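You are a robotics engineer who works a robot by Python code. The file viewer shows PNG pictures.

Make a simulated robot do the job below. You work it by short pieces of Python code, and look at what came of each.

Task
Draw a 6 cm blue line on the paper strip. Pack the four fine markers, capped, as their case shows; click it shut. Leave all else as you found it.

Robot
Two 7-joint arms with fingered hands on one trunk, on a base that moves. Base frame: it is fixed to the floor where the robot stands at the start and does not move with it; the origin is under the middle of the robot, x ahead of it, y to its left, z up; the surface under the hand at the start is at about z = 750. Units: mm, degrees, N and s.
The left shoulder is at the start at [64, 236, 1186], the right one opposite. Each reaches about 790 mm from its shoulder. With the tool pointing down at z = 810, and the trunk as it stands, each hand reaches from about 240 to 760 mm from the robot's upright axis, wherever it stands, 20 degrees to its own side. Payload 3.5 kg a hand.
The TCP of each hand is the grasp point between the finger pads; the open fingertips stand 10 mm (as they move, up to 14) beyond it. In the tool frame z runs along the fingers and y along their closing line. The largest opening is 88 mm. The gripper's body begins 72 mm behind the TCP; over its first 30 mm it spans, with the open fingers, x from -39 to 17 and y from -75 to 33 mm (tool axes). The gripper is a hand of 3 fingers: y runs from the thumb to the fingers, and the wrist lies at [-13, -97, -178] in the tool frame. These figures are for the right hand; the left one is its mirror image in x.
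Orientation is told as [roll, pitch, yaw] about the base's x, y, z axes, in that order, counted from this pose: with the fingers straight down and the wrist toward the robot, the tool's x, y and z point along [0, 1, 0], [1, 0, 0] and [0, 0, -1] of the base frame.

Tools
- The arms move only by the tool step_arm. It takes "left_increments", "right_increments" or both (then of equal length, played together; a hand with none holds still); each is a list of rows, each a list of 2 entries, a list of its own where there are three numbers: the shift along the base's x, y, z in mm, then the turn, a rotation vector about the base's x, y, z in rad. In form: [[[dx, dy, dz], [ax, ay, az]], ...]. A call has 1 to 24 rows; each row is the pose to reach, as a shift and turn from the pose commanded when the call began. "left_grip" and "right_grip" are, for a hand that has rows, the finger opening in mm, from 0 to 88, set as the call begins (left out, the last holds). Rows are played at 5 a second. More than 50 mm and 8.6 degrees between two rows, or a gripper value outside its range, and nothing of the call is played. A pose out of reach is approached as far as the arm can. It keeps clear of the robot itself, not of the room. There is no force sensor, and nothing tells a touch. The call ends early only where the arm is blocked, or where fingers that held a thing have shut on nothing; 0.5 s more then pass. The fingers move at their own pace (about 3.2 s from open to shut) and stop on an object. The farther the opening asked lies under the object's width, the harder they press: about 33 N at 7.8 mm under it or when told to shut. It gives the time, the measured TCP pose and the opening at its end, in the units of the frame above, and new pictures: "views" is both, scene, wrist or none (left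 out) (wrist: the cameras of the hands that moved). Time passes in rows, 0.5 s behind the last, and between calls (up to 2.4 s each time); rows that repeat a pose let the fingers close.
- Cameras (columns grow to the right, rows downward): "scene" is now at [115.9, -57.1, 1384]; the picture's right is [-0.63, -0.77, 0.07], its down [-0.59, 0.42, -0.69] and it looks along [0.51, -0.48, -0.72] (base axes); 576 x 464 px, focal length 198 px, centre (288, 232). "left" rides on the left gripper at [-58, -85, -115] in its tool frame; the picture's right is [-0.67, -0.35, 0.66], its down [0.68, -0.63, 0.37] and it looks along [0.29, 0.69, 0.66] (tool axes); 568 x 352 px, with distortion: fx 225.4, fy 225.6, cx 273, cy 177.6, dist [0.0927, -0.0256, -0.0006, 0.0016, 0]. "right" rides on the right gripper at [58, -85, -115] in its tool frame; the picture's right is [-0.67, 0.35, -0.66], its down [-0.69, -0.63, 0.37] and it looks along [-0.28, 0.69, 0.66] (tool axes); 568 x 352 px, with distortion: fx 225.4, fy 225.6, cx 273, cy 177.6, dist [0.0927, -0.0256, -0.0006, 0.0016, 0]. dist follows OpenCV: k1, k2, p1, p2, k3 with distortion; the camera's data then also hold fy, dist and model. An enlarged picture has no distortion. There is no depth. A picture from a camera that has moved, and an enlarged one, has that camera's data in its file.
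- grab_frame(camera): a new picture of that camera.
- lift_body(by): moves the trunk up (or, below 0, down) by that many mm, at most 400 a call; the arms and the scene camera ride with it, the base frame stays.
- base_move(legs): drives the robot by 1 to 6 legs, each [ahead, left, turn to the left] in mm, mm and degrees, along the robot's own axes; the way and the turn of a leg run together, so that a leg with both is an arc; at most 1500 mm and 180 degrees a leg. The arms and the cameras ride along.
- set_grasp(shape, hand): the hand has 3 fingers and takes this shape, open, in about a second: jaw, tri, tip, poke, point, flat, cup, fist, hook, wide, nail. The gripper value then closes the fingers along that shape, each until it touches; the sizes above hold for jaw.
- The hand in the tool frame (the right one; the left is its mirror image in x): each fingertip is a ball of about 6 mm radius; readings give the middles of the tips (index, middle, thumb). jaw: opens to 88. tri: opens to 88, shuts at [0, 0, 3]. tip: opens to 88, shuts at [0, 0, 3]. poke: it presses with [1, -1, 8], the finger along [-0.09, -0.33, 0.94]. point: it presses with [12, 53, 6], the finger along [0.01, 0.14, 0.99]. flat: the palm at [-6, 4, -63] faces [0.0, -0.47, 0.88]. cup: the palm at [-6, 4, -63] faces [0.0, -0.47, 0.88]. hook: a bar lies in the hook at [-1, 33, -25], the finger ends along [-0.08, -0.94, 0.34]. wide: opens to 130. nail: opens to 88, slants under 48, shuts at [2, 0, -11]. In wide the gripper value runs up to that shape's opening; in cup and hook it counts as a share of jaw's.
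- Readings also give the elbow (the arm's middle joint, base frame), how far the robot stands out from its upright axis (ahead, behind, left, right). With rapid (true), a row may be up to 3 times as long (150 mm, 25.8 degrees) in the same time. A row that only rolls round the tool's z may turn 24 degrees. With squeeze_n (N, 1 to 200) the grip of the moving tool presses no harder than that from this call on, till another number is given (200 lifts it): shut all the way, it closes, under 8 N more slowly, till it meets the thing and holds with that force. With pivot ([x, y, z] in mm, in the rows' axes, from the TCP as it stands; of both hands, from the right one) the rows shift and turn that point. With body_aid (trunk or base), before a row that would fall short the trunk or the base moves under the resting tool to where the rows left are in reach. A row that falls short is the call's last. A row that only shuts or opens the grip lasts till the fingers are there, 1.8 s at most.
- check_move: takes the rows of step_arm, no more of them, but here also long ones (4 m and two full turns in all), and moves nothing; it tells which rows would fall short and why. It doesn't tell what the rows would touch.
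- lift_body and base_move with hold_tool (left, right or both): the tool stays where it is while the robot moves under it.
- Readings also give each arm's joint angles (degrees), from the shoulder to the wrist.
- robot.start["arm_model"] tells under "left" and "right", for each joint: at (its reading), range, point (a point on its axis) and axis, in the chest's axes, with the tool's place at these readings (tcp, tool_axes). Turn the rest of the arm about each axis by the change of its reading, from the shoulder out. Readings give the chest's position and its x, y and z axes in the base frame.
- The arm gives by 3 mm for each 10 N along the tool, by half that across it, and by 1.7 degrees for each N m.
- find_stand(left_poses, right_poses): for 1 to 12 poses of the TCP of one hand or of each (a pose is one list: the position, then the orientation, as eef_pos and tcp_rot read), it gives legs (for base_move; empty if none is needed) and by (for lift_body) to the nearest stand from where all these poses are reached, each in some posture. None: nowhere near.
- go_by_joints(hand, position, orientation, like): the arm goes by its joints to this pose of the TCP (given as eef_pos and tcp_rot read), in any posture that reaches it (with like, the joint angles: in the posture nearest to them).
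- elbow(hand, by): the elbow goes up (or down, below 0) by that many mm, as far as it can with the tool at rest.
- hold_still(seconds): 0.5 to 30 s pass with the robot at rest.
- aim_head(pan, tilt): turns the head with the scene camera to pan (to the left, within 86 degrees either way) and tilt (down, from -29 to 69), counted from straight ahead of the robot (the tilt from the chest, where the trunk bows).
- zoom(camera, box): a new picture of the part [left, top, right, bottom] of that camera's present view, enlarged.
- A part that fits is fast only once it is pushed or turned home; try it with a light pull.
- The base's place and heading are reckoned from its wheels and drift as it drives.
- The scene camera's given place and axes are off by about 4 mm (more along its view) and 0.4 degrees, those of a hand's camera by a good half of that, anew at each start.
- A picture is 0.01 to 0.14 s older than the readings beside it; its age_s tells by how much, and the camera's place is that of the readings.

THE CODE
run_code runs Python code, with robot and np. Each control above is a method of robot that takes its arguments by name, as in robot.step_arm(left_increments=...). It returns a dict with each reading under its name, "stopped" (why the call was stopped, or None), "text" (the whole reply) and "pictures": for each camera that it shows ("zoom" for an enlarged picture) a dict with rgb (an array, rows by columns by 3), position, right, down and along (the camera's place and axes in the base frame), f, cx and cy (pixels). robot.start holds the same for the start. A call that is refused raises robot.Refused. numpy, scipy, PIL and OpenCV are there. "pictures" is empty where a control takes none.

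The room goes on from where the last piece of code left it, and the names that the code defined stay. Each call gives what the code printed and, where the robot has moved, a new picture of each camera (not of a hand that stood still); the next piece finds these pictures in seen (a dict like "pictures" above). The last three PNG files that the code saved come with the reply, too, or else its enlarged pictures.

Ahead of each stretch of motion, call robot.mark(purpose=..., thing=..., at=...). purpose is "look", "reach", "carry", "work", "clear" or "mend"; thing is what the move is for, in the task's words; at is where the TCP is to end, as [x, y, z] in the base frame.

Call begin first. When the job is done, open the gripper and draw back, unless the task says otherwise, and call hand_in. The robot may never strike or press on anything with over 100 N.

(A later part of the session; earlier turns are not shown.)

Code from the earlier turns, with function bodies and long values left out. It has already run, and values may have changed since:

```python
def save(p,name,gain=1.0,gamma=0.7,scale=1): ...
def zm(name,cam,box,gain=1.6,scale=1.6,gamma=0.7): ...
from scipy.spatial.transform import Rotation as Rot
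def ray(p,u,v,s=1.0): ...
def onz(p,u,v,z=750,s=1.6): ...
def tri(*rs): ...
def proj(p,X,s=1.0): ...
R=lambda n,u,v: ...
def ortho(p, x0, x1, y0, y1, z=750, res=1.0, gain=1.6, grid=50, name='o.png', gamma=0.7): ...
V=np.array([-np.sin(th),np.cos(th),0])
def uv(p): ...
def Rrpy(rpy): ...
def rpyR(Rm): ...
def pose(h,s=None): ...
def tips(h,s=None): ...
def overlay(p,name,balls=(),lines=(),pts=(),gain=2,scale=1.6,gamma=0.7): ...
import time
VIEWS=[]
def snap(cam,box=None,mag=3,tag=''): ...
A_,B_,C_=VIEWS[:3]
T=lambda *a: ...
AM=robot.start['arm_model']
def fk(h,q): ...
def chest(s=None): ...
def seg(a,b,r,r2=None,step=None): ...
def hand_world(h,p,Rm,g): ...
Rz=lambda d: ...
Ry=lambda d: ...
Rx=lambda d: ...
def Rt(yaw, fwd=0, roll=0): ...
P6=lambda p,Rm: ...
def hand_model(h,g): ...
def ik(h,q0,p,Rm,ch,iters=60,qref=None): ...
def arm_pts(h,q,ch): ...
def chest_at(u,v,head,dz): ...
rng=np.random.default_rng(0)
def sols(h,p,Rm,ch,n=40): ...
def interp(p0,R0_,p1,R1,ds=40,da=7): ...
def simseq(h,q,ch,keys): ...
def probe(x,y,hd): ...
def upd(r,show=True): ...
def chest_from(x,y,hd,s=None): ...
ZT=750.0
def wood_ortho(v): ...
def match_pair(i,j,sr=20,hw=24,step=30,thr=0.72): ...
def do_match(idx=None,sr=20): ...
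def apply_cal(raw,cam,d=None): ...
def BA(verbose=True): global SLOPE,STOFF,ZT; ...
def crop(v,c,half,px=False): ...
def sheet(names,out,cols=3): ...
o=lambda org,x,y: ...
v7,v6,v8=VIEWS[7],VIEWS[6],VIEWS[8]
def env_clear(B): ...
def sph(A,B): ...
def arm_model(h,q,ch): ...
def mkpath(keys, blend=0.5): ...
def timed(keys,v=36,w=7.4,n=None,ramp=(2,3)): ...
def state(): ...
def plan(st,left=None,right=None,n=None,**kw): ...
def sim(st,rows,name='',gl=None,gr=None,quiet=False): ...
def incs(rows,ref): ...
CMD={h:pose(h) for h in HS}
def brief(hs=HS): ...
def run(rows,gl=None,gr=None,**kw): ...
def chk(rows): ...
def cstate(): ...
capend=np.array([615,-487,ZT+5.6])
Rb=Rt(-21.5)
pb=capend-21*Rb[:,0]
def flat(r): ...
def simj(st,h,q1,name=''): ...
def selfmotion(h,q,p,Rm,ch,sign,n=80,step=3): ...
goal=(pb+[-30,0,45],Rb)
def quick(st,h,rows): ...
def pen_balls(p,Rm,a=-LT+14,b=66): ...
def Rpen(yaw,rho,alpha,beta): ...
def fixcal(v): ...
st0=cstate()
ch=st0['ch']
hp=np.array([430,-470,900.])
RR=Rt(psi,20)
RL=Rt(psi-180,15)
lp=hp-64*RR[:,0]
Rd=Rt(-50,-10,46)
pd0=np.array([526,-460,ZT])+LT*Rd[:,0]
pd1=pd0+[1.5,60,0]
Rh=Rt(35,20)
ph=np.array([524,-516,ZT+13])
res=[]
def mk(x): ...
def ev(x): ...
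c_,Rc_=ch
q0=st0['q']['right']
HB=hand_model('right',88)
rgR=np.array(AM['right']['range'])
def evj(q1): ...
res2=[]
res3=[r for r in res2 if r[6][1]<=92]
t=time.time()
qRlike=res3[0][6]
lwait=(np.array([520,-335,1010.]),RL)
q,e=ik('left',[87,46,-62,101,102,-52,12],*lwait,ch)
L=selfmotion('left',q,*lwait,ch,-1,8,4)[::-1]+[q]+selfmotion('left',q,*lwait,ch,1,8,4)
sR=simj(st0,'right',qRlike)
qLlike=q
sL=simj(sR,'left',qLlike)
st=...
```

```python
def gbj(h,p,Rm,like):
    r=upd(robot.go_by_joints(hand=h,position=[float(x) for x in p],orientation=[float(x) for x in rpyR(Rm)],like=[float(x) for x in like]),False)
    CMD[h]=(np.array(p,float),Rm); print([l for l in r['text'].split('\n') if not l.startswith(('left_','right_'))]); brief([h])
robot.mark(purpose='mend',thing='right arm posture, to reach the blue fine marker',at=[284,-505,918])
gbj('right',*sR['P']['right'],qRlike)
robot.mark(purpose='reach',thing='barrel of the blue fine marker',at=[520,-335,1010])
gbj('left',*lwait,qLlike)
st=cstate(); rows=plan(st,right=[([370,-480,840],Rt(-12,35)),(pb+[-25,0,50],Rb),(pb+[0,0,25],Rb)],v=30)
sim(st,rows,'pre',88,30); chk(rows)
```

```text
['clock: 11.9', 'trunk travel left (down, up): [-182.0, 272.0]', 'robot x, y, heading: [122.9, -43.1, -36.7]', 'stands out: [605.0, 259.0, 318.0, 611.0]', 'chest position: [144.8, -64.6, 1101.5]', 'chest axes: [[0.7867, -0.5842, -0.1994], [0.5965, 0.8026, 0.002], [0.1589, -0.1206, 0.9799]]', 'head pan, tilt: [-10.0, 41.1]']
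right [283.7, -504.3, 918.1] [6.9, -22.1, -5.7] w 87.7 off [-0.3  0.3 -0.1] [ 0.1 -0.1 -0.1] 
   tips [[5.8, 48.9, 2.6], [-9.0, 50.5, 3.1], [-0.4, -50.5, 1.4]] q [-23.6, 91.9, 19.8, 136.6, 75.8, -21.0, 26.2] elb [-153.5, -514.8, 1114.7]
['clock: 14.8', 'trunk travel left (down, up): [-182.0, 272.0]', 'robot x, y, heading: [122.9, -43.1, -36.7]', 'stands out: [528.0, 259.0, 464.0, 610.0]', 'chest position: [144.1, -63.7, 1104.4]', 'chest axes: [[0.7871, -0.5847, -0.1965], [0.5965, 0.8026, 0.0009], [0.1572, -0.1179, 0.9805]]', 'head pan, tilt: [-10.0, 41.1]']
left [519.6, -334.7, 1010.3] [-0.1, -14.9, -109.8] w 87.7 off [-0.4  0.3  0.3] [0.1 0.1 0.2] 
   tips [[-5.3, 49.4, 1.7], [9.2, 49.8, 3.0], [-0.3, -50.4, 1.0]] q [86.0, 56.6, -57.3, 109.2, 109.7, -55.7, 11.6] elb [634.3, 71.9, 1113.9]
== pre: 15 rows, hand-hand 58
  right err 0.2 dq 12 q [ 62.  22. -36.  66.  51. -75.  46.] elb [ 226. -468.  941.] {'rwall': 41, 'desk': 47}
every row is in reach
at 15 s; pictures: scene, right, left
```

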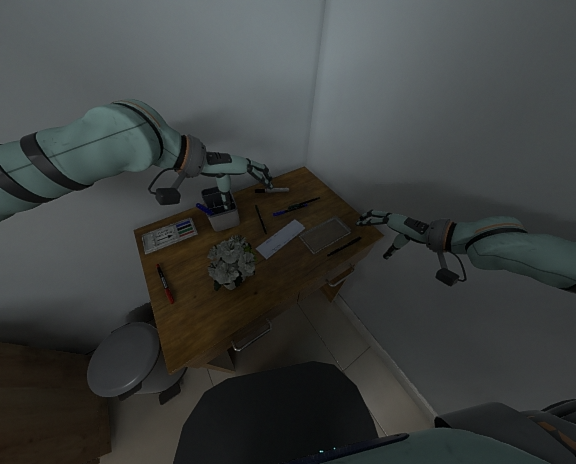

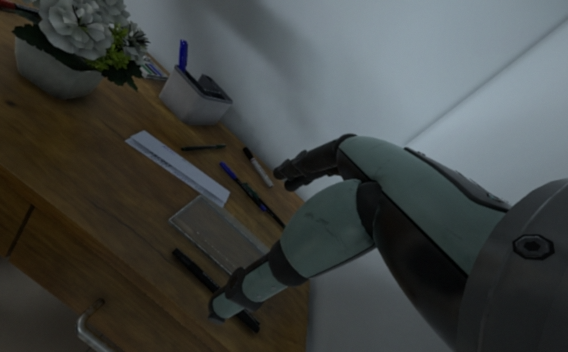

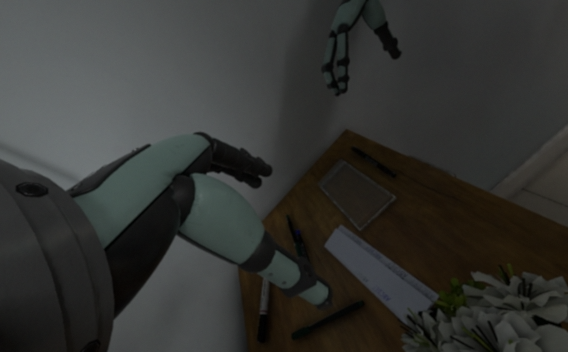

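```python
def addview(cam,box,mag,tag): return fixcal(snap(cam,box,mag,tag))
n0=len(VIEWS)
vs=addview('scene',[125,150,410,345],5,'A2'); vl=addview('left',[230,0,568,352],3,'A2'); vr=addview('right',[0,0,330,352],3,'A2')
robot.mark(purpose='reach',thing='cap of the blue fine marker',at=[float(x) for x in pb+[0,0,4]])
run(rows,gr=28)
v=addview('right',[60,20,420,352],3,'preblue'); v2=addview('scene',[250,165,346,242],6,'preblue')
do_match(idx=range(n0,len(VIEWS)),sr=8); BA()
overlay(crop(v,pb+[0,0,12],(220,170)),'a.png',balls=[(t,6) for t in tips('right')],lines=[[capend,capend-141*Rb[:,0]]],pts=[pb],scale=2.5)
overlay(v2,'b.png',balls=[(t,6) for t in tips('right')],lines=[[capend,capend-141*Rb[:,0]]],pts=[pb],scale=2)
save(vs,'c.png',1.6)
```

```text
NOTE ["right joints allow a turn about the tool's z of: [70.0, -60.0]"]
right [607.2, -507.0, 780.3] [0.0, 0.0, -21.4] w 26.1 off [-0.1 -0.5  0.7] [0.  0.  0.1] 
   tips [[5.0, 20.2, 3.4], [-9.3, 20.0, 3.1], [0.0, -20.0, 3.5]] q [61.4, 21.1, -33.9, 67.5, 50.4, -76.5, 46.2] elb [221.9, -467.1, 937.7]
scene [-2.09  3.72 -1.82 -0.29 -0.02  0.03] [0.36 0.39 0.52 0.05 0.05 0.05]
left [ 0.47  1.1  -3.21 -0.12 -0.17 -0.1 ] [0.35 0.29 0.37 0.05 0.04 0.05]
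right [-0.12 -2.    4.48  0.03 -0.15  0.13] [0.32 0.3  0.4  0.05 0.05 0.05]
ZT 749.53 +- 0.37 slope permille [0.5 1. ] stands {0: array([-0.9, -2.9, -0.4])} rms 0.36 view noise rms 0.61
at 19 s; pictures: scene, right, a.png, b.png, c.png
```

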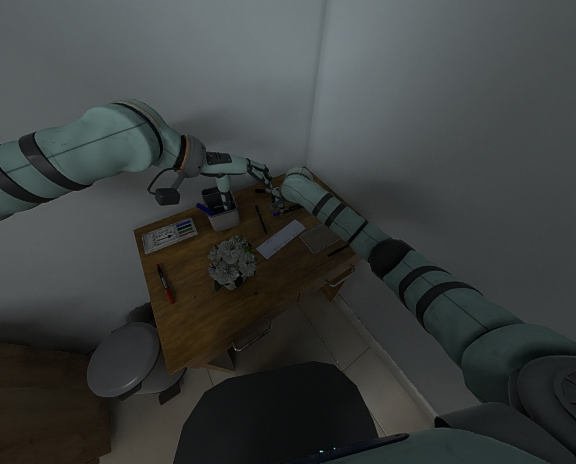

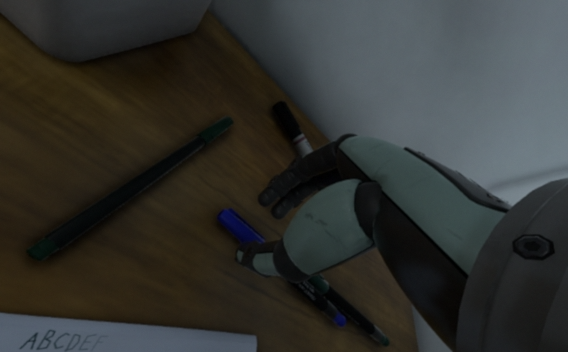

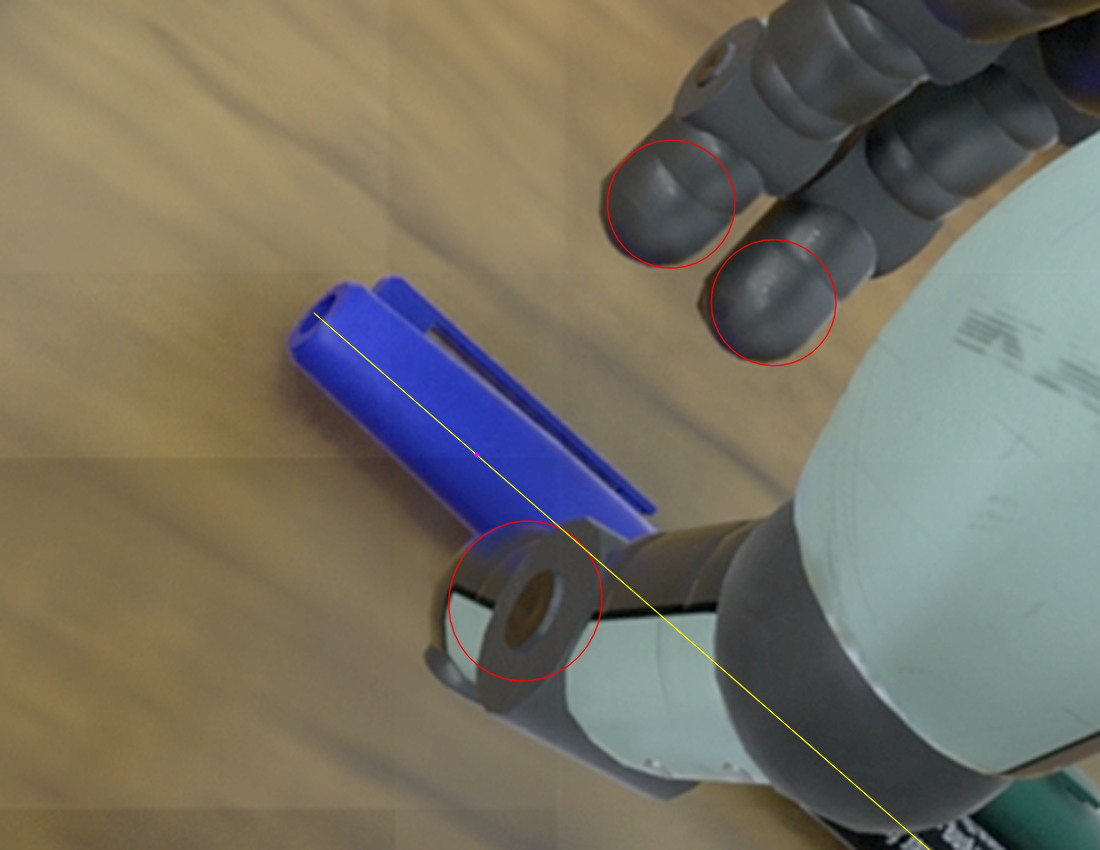

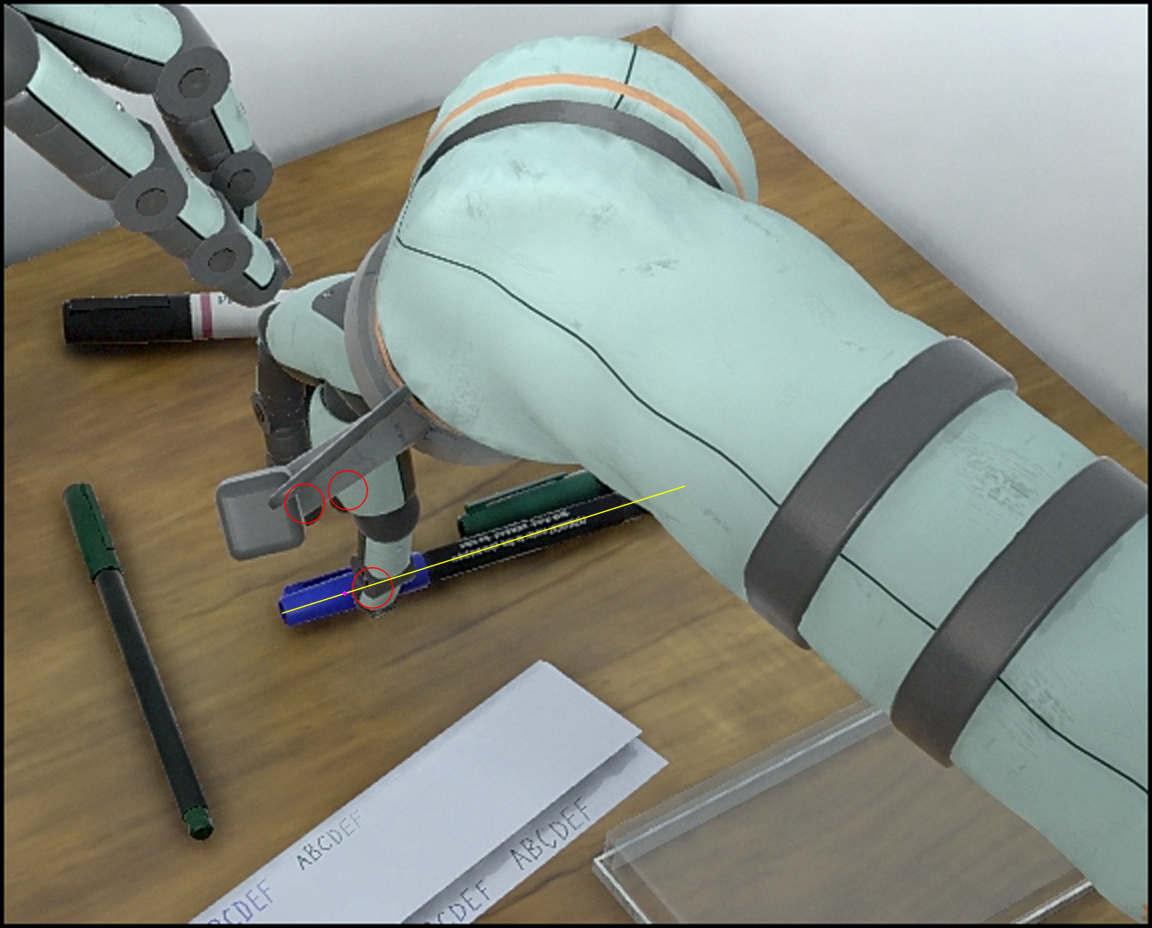

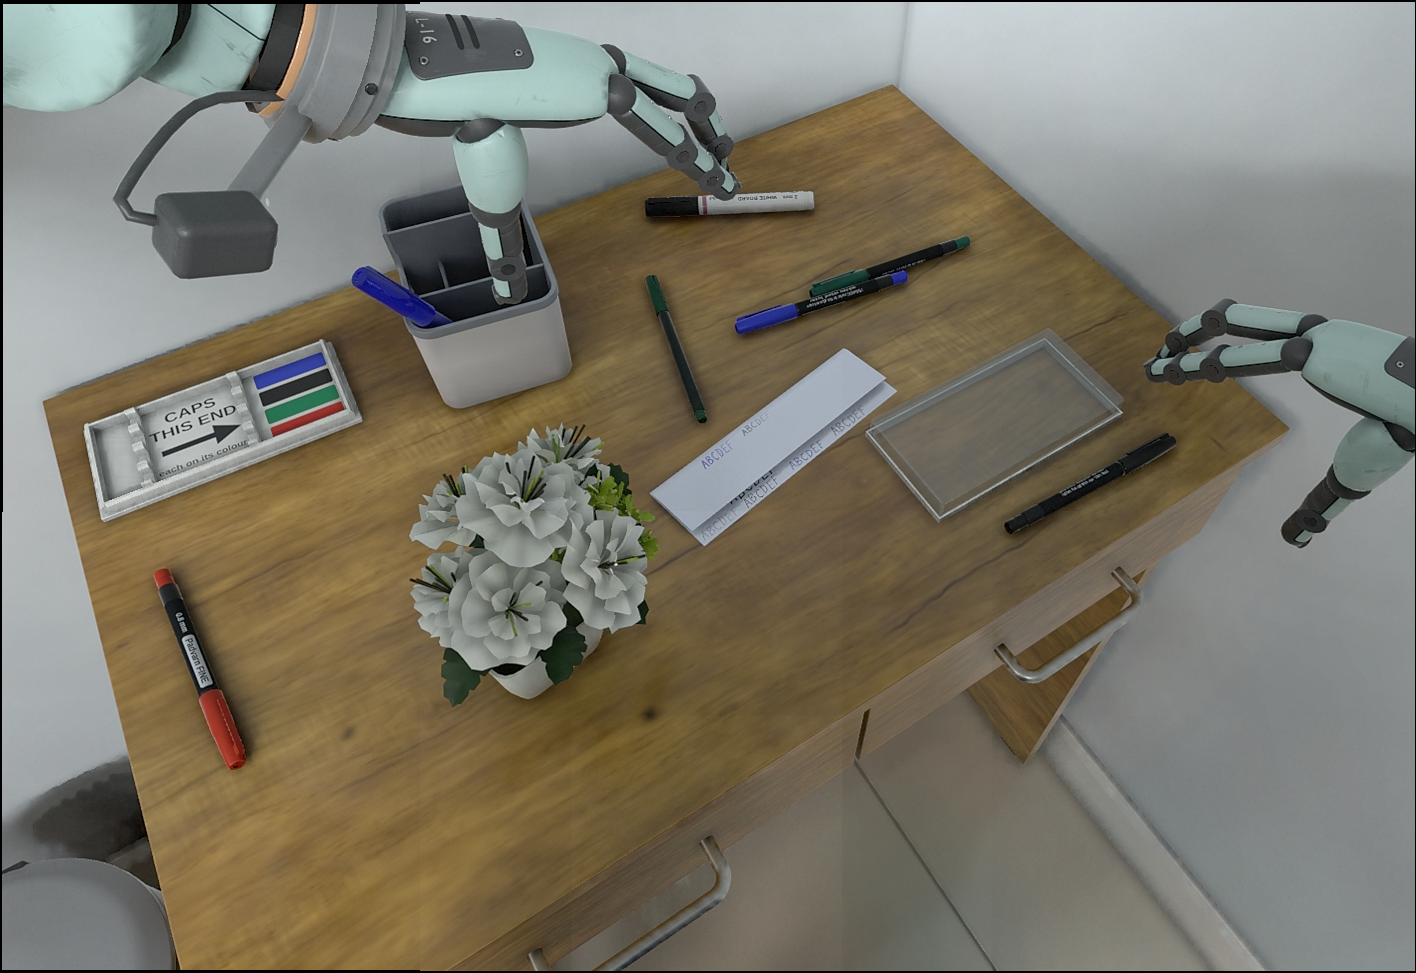

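```python
def hold(h,n): return {h:[CMD[h]]*n}
pg=np.r_[pb[:2]-0.3*Rb[:2,1],758.4]
robot.mark(purpose='reach',thing='cap of the blue fine marker',at=[float(x) for x in pg])
run(plan(cstate(),right=[(pg,Rb)],v=12,ramp=(0,3)))
run(hold('right',1),gr=0,squeeze_n=25)
def look(cam,X,mag=5,keep=False):
    # enlarged, calibrated picture centred on point X
    p=robot.grab_frame(camera=cam)['pictures'][cam]; q=proj(p,X)[0]
    v=addview(cam,[q[0]-1,q[1]-1,q[0]+1,q[1]+1],mag,'look')
    if not keep: VIEWS.pop()
    return v
v=look('right',pose('right')[0],4)
overlay(v,'a.png',balls=[(t,6) for t in tips('right')],lines=[[capend,capend-141*Rb[:,0]]],scale=2)
```

```text
NOTE ["right joints allow a turn about the tool's z of: [70.0, -50.0]"]
right [606.9, -507.3, 760.4] [0.0, 0.0, -21.3] w 26.1 off [-0.1 -0.9  2. ] [0.  0.  0.2] 
   tips [[5.0, 20.2, 3.4], [-9.3, 20.0, 3.1], [0.0, -20.0, 3.5]] q [60.6, 20.2, -34.7, 64.7, 48.5, -72.6, 44.6] elb [221.3, -462.0, 931.1]
NOTE ["right joints allow a turn about the tool's z of: [70.0, -50.0]"]
right [606.8, -507.3, 760.6] [0.0, 0.0, -21.3] w 3.3 off [-0.2 -0.9  2.2] [0.  0.  0.2] 
   tips [[4.7, 7.1, 4.1], [-8.1, 9.3, 2.8], [-0.8, -10.7, 3.0]] q [60.7, 20.2, -34.7, 64.7, 48.5, -72.7, 44.6] elb [221.3, -462.0, 931.1]
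at 22 s; pictures: scene, right, a.png
```

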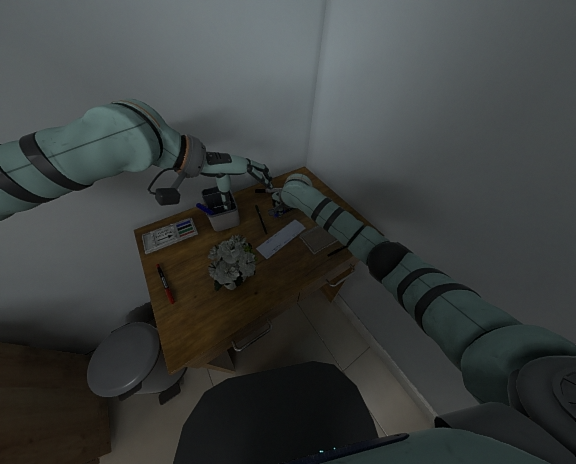

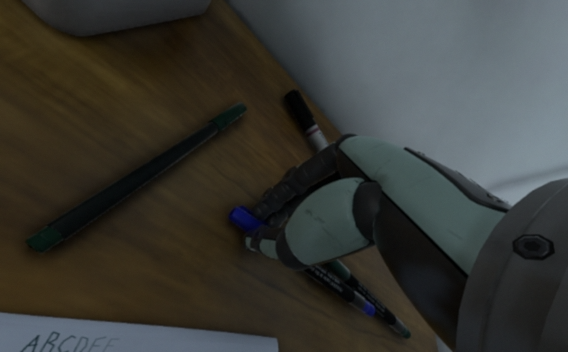

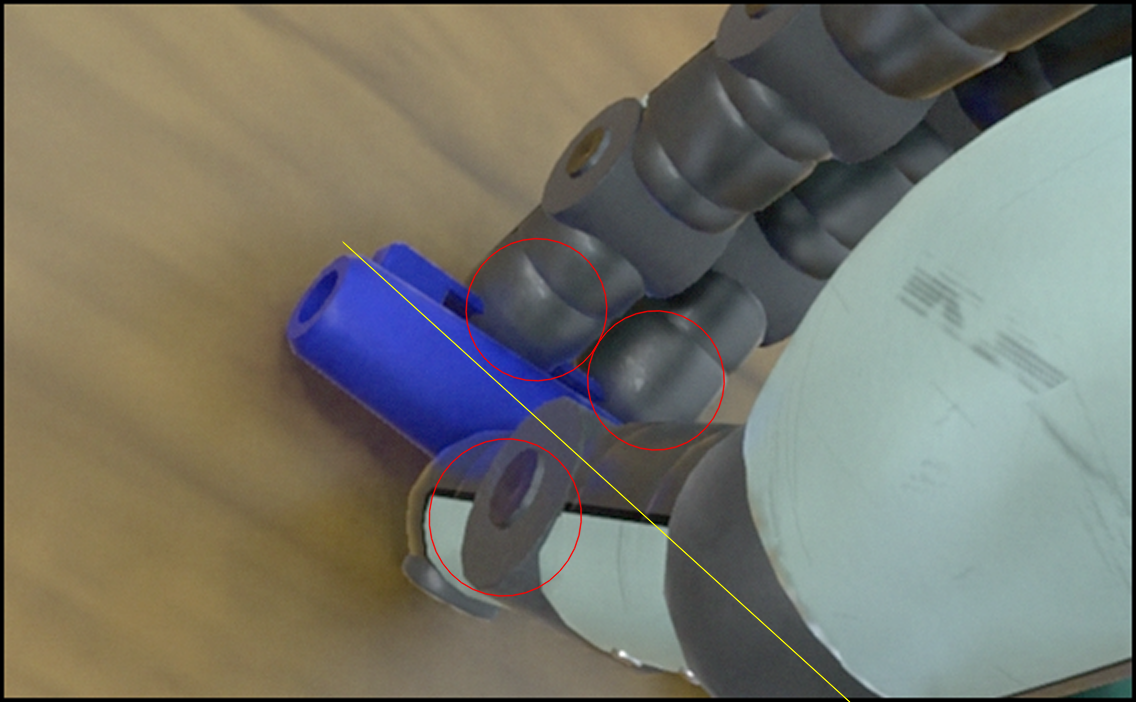

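```python
vs=look('scene',pb+[-15,-45,0],6); overlay(crop(vs,pb+[-15,-55,0],(170,110)),'a.png',balls=[(t,6) for t in tips('right')],lines=[[capend,capend-141*Rb[:,0]]],scale=4)
vl=look('left',pb+[-10,-30,0],6); overlay(vl,'b.png',balls=[(t,6) for t in tips('right')],lines=[[capend,capend-141*Rb[:,0]]],scale=2,gain=4)
vr=addview('right',[200,150,430,352],4,'x'); VIEWS.pop(); overlay(vr,'c.png',balls=[(t,6) for t in tips('right')],lines=[[capend,capend-141*Rb[:,0]]],scale=1.3,gain=2.5)
print(robot.grab_frame(camera='right')['text'])
```

```text
taken
at 22 s; pictures: a.png, b.png, c.png
```

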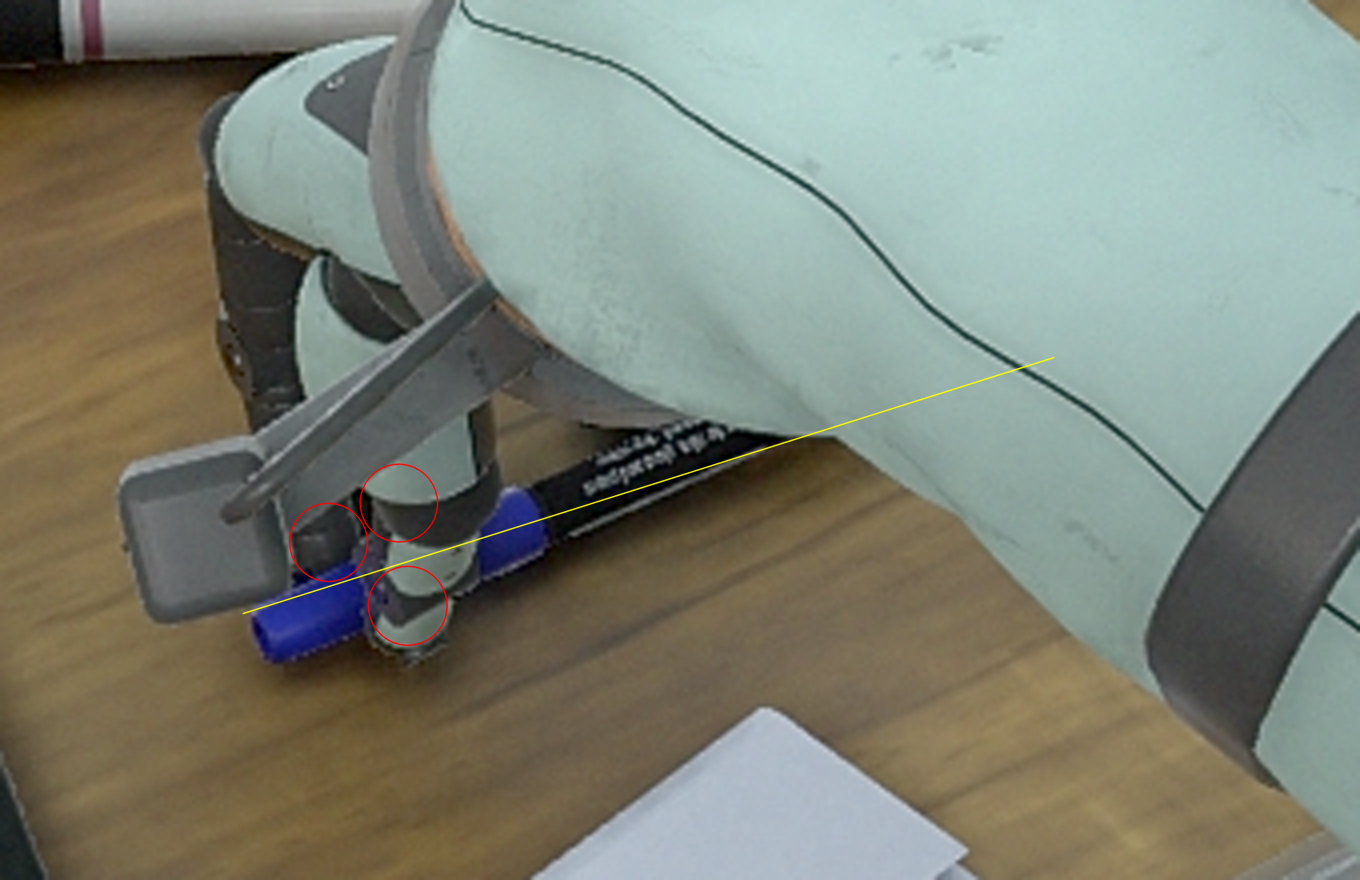

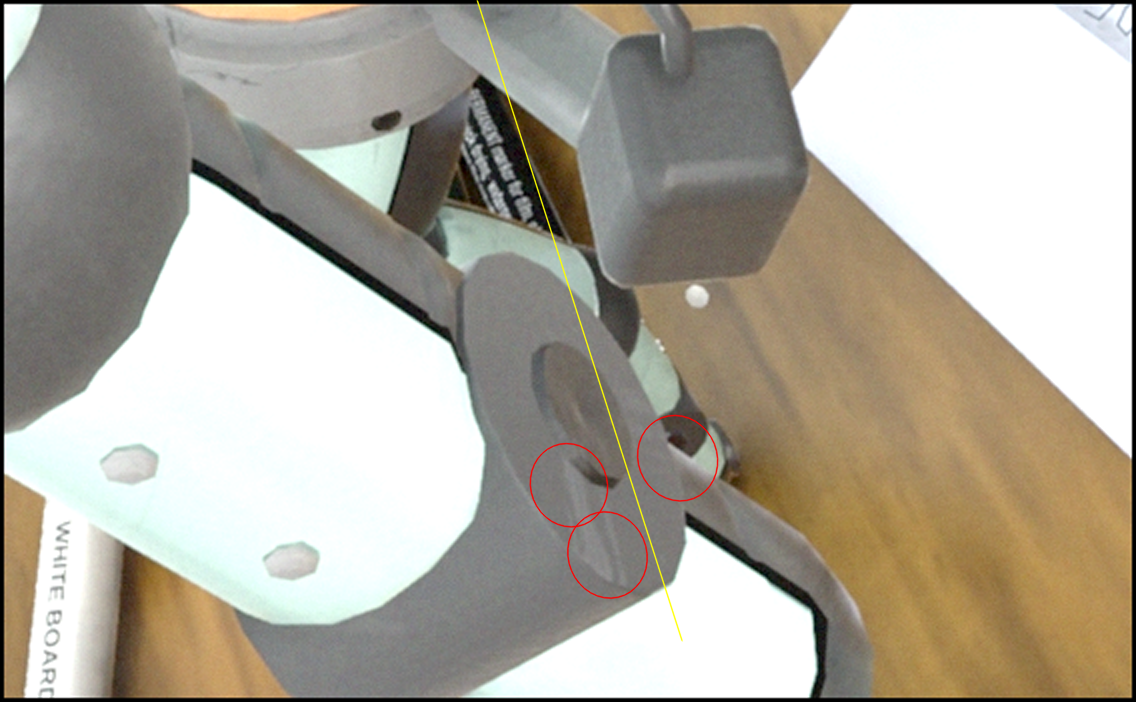

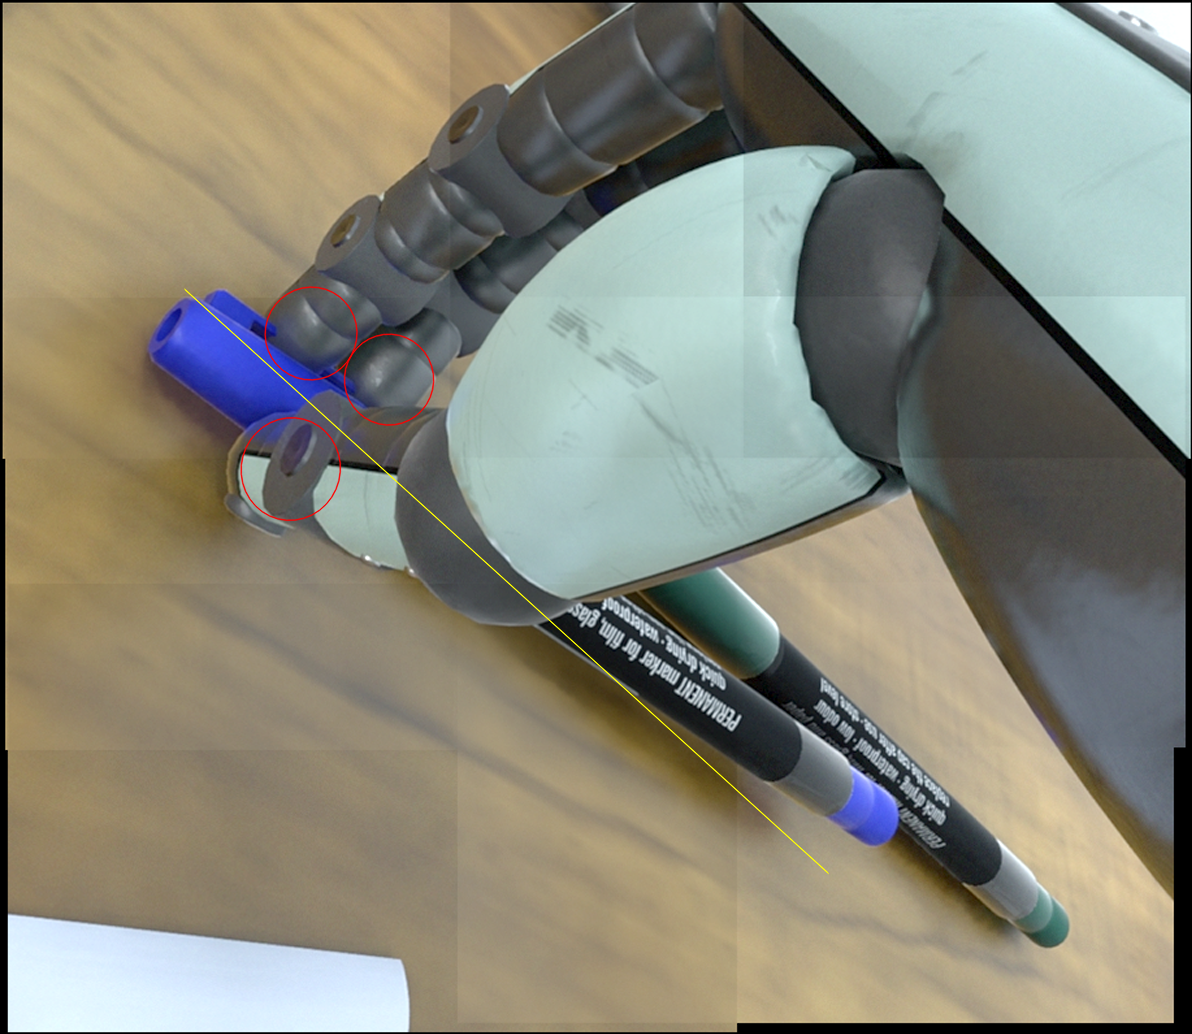

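```python
robot.mark(purpose='carry',thing='blue fine marker',at=[float(x) for x in hp])
run(plan(cstate(),right=[(pg+[-3,0,32],Rb)],v=9,ramp=(2,0)))
vr=addview('right',[200,150,430,352],3,'x'); VIEWS.pop(); overlay(vr,'c.png',balls=[(t,6) for t in tips('right')],scale=1.7,gain=2.5)
```

```text
STOPPED stopped in row 5 (right hand): the held thing left the tool; the commanded pose is now the measured one
NOTE ["right joints allow a turn about the tool's z of: [80.0, -60.0]", 'stopped in row 5 (right hand): the held thing left the tool; the commanded pose is now the measured one']
right [604.3, -506.5, 790.1] [0.1, -0.1, -21.4] w 0.1 off [ 0.3 -0.1 -0.3] [ 0.1 -0.1  0.1] 
   tips [[2.9, 1.1, 3.0], [-9.1, 4.4, 3.1], [-4.5, -0.6, 0.7]] q [61.3, 21.7, -32.9, 69.9, 51.3, -79.2, 47.3] elb [218.8, -469.0, 934.7]
at 23 s; pictures: scene, right, c.png
```

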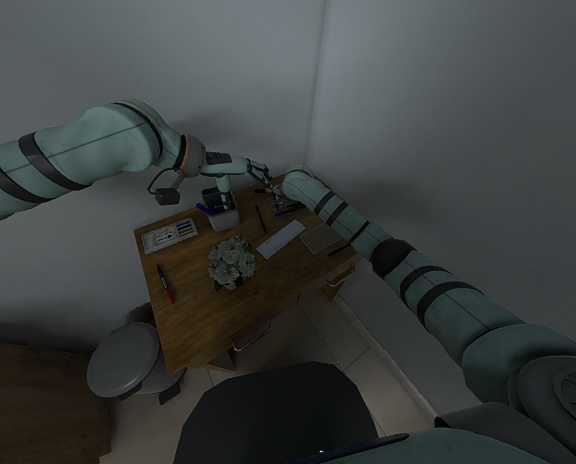

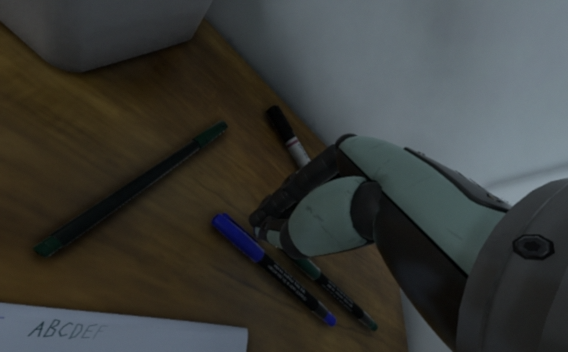

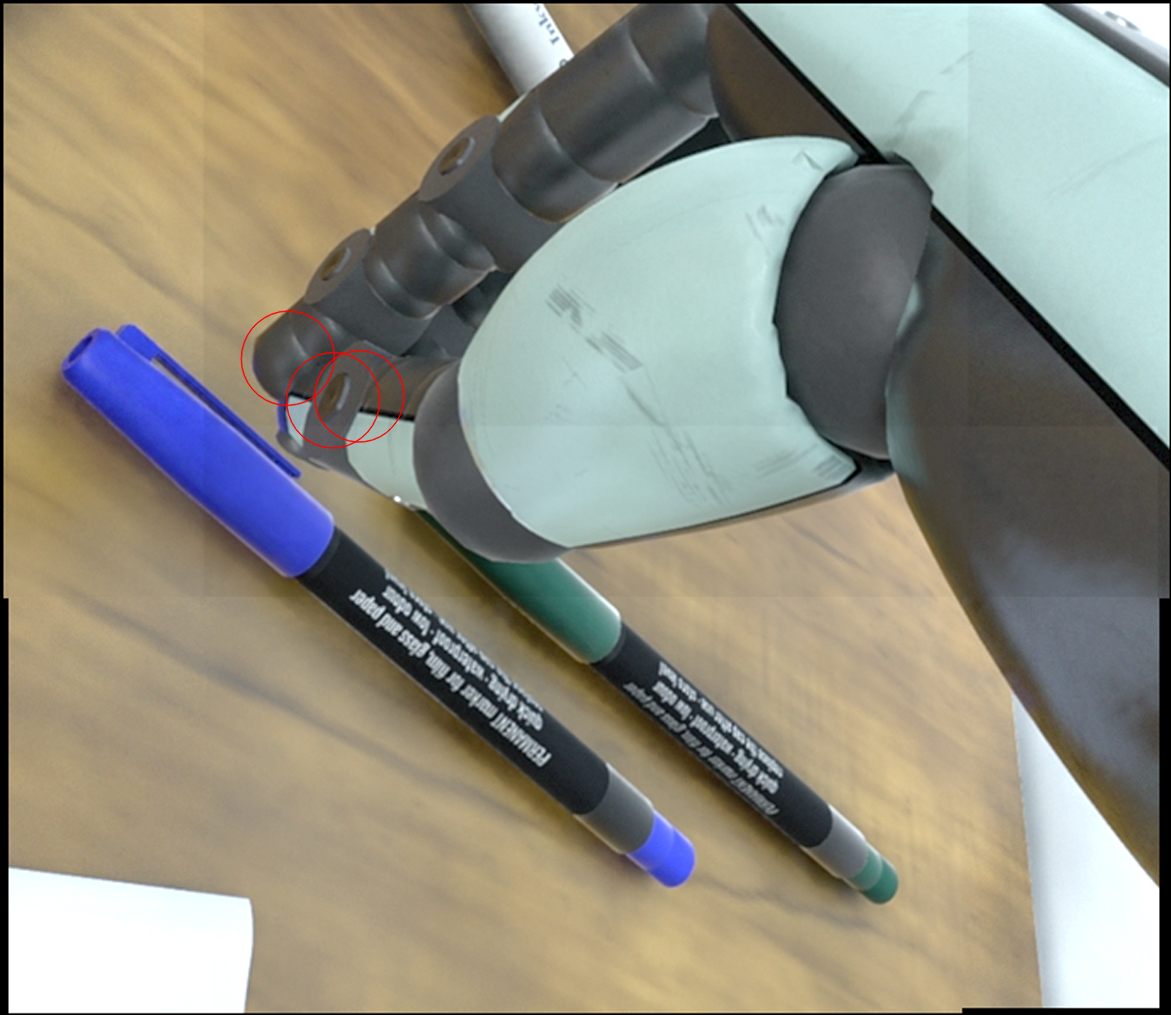

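```python
CMD['right']=pose('right')
ortho(vr,550,650,-710,-470,z=ZT+5.6,res=0.2,gain=2.5,grid=10,name='b.png')
robot.mark(purpose='mend',thing='cap of the blue fine marker',at=[600,-517,750])
upd(robot.set_grasp(shape='nail',hand='right'),False); brief(['right'])
for a in [(80,349),(313,549),(680,872)]: print(onz(vr,*a,ZT+5.6,1.7))
```

```text
right [604.3, -506.5, 789.7] [0.1, 0.0, -21.4] w 76.7 off [ 0.   0.  -0.4] [0.  0.1 0. ] 
   tips [[2.5, 47.2, 2.9], [-8.3, -1.9, -39.0], [-0.7, -46.6, 2.3]] q [61.3, 21.7, -32.9, 69.8, 51.3, -79.2, 47.3] elb [218.8, -469.0, 934.7]
[ 611.5 -490.1  755.1]
[ 593.6 -535.4  755.1]
[ 557.3 -623.7  755.1]
at 24 s; pictures: scene, right, b.png
```

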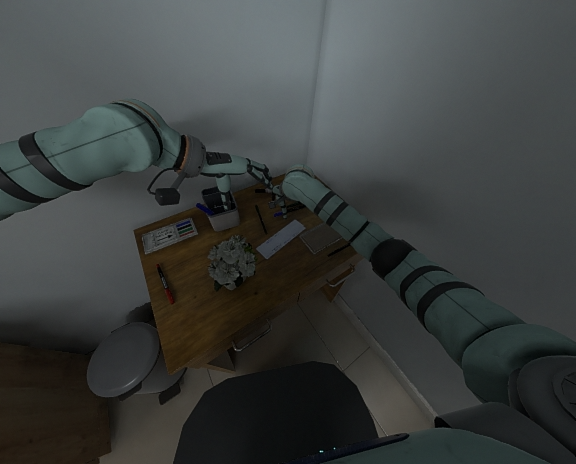

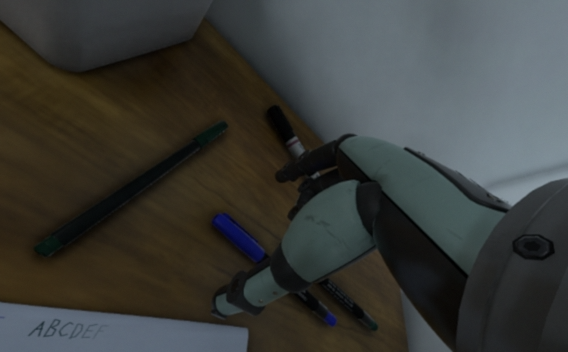

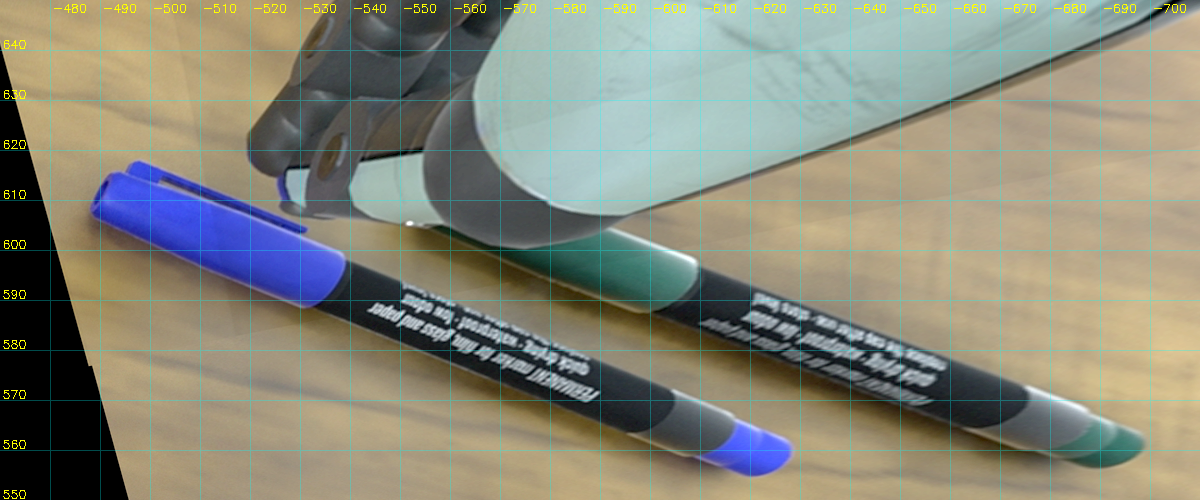

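```python
capend=np.array([611.5,-490.1,ZT+5.6]); Rb=Rt(-22.1); pb=capend-29*Rb[:,0]
robot.mark(purpose='mend',thing='cap of the blue fine marker',at=[float(x) for x in pb])
run(plan(cstate(),right=[(np.r_[(pb-1.5*Rb[:,0])[:2],768],Rb)],n=9),gr=22)
v=look('right',pose('right')[0],4)
overlay(v,'a.png',balls=[(t,6) for t in tips('right')],lines=[[capend,capend-141*Rb[:,0]]],pts=[pb],scale=2,gain=2.5)
```

```text
NOTE ["right joints allow a turn about the tool's z of: [70.0, -60.0]"]
right [600.6, -518.9, 769.0] [0.0, -0.1, -21.7] w 21.8 off [ 0.6 -0.5  1. ] [-0.  -0.1  0.4] 
   tips [[1.8, 16.3, -10.3], [-7.2, -2.9, -38.9], [0.9, -16.6, -11.9]] q [60.1, 21.9, -33.3, 66.7, 49.8, -74.6, 44.5] elb [216.6, -467.8, 930.9]
at 27 s; pictures: scene, right, a.png
```

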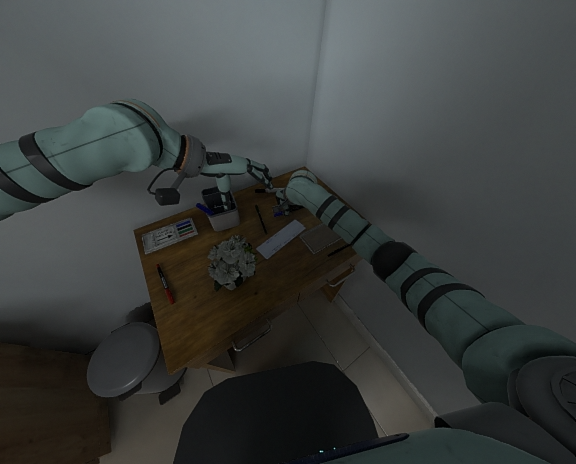

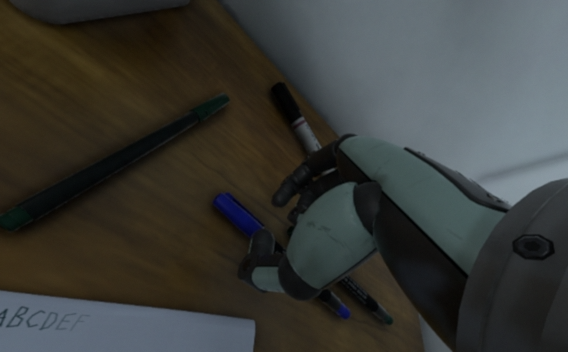

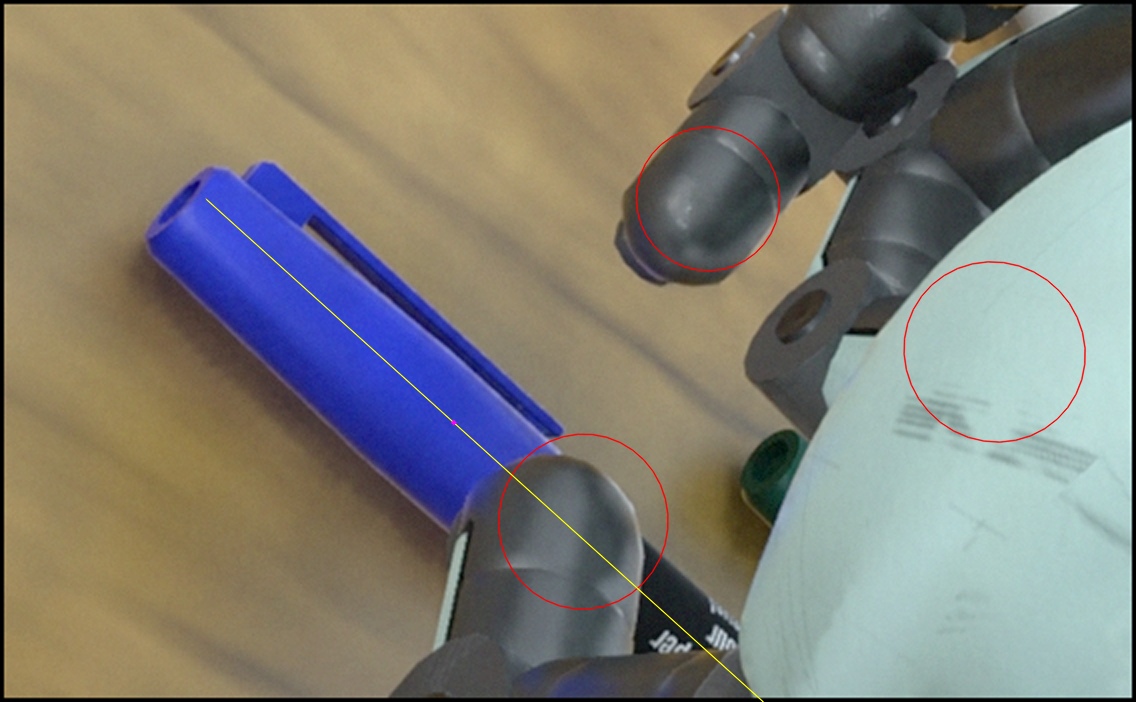

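```python
for w in [x for x in VIEWS if x['cam']=='right']+[vr,v]:
    p,Rm=pose('right',w['S']); print(w['tag'],np.array2string(Rm.T@(w['raw']['position']-p),precision=2),np.array2string(Rm.T@w['raw']['along'],precision=4),np.array2string(Rm.T@(w['position']-p),precision=2),w['f'],w['cx'],w['cy'],w['rgb'].shape)
vs=look('scene',pb+[-15,-45,0],6); overlay(crop(vs,pb+[-5,-20,0],(110,80)),'a.png',balls=[(t,6) for t in tips('right')],lines=[[capend,capend-141*Rb[:,0]]],scale=5)
n0=len(VIEWS)
vr=addview('right',[60,20,420,352],3,'preblue2'); do_match(idx=[n0],sr=8); BA()
ortho(vr,550,650,-710,-470,z=ZT+5.6,res=0.2,gain=2.5,grid=10,name='b.png')
overlay(crop(vr,pb+[0,0,12],(220,170)),'c.png',balls=[(t,6) for t in tips('right')],lines=[[capend,capend-141*Rb[:,0]]],pts=[pb],scale=2.5)
```

```text
start [  58.45  -86.   -114.3 ] [-0.2858  0.6953  0.6594] [  57.2   -82.74 -112.26] 691.4 800.6157963257631 523.0243528561099 (1038, 1179, 3)
A [  56.82  -84.6  -115.51] [-0.2843  0.6948  0.6607] [  56.73  -80.3  -113.02] 693.9000000000001 803.5107044698395 524.5955495134517 (1039, 1557, 3)
A2 [  58.47  -85.71 -115.28] [-0.2867  0.6953  0.6592] [  58.74  -81.18 -112.88] 691.0999999999999 800.2684073484738 522.8513098856564 (1038, 974, 3)
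preblue [  57.6   -86.26 -114.6 ] [-0.2842  0.6952  0.6602] [  58.08  -81.68 -112.28] 690.1 631.9194476914085 467.51606187653607 (982, 1069, 3)
x [  56.88  -86.77 -117.25] [-0.2864  0.6955  0.659 ] [  57.04  -82.44 -114.95] 688.3499999999999 223.28126826417298 83.98191846873172 (597, 689, 3)
look [  58.11  -87.72 -114.15] [-0.2866  0.6934  0.6611] [  58.27  -83.39 -111.84] 909.3 315.8 22.5 (351, 568, 3)
scene [-2.12  3.57 -1.47 -0.31 -0.01  0.02] [0.35 0.38 0.51 0.05 0.05 0.05]
left [ 0.53  1.13 -3.11 -0.13 -0.16 -0.1 ] [0.34 0.29 0.36 0.05 0.04 0.05]
right [-0.06 -2.34  4.59  0.02 -0.16  0.14] [0.3  0.28 0.37 0.05 0.05 0.05]
ZT 749.85 +- 0.35 slope permille [0.3 1. ] stands {0: array([-1. , -3.1, -0.4])} rms 0.37 view noise rms 0.69
at 27 s; pictures: a.png, b.png, c.png
```

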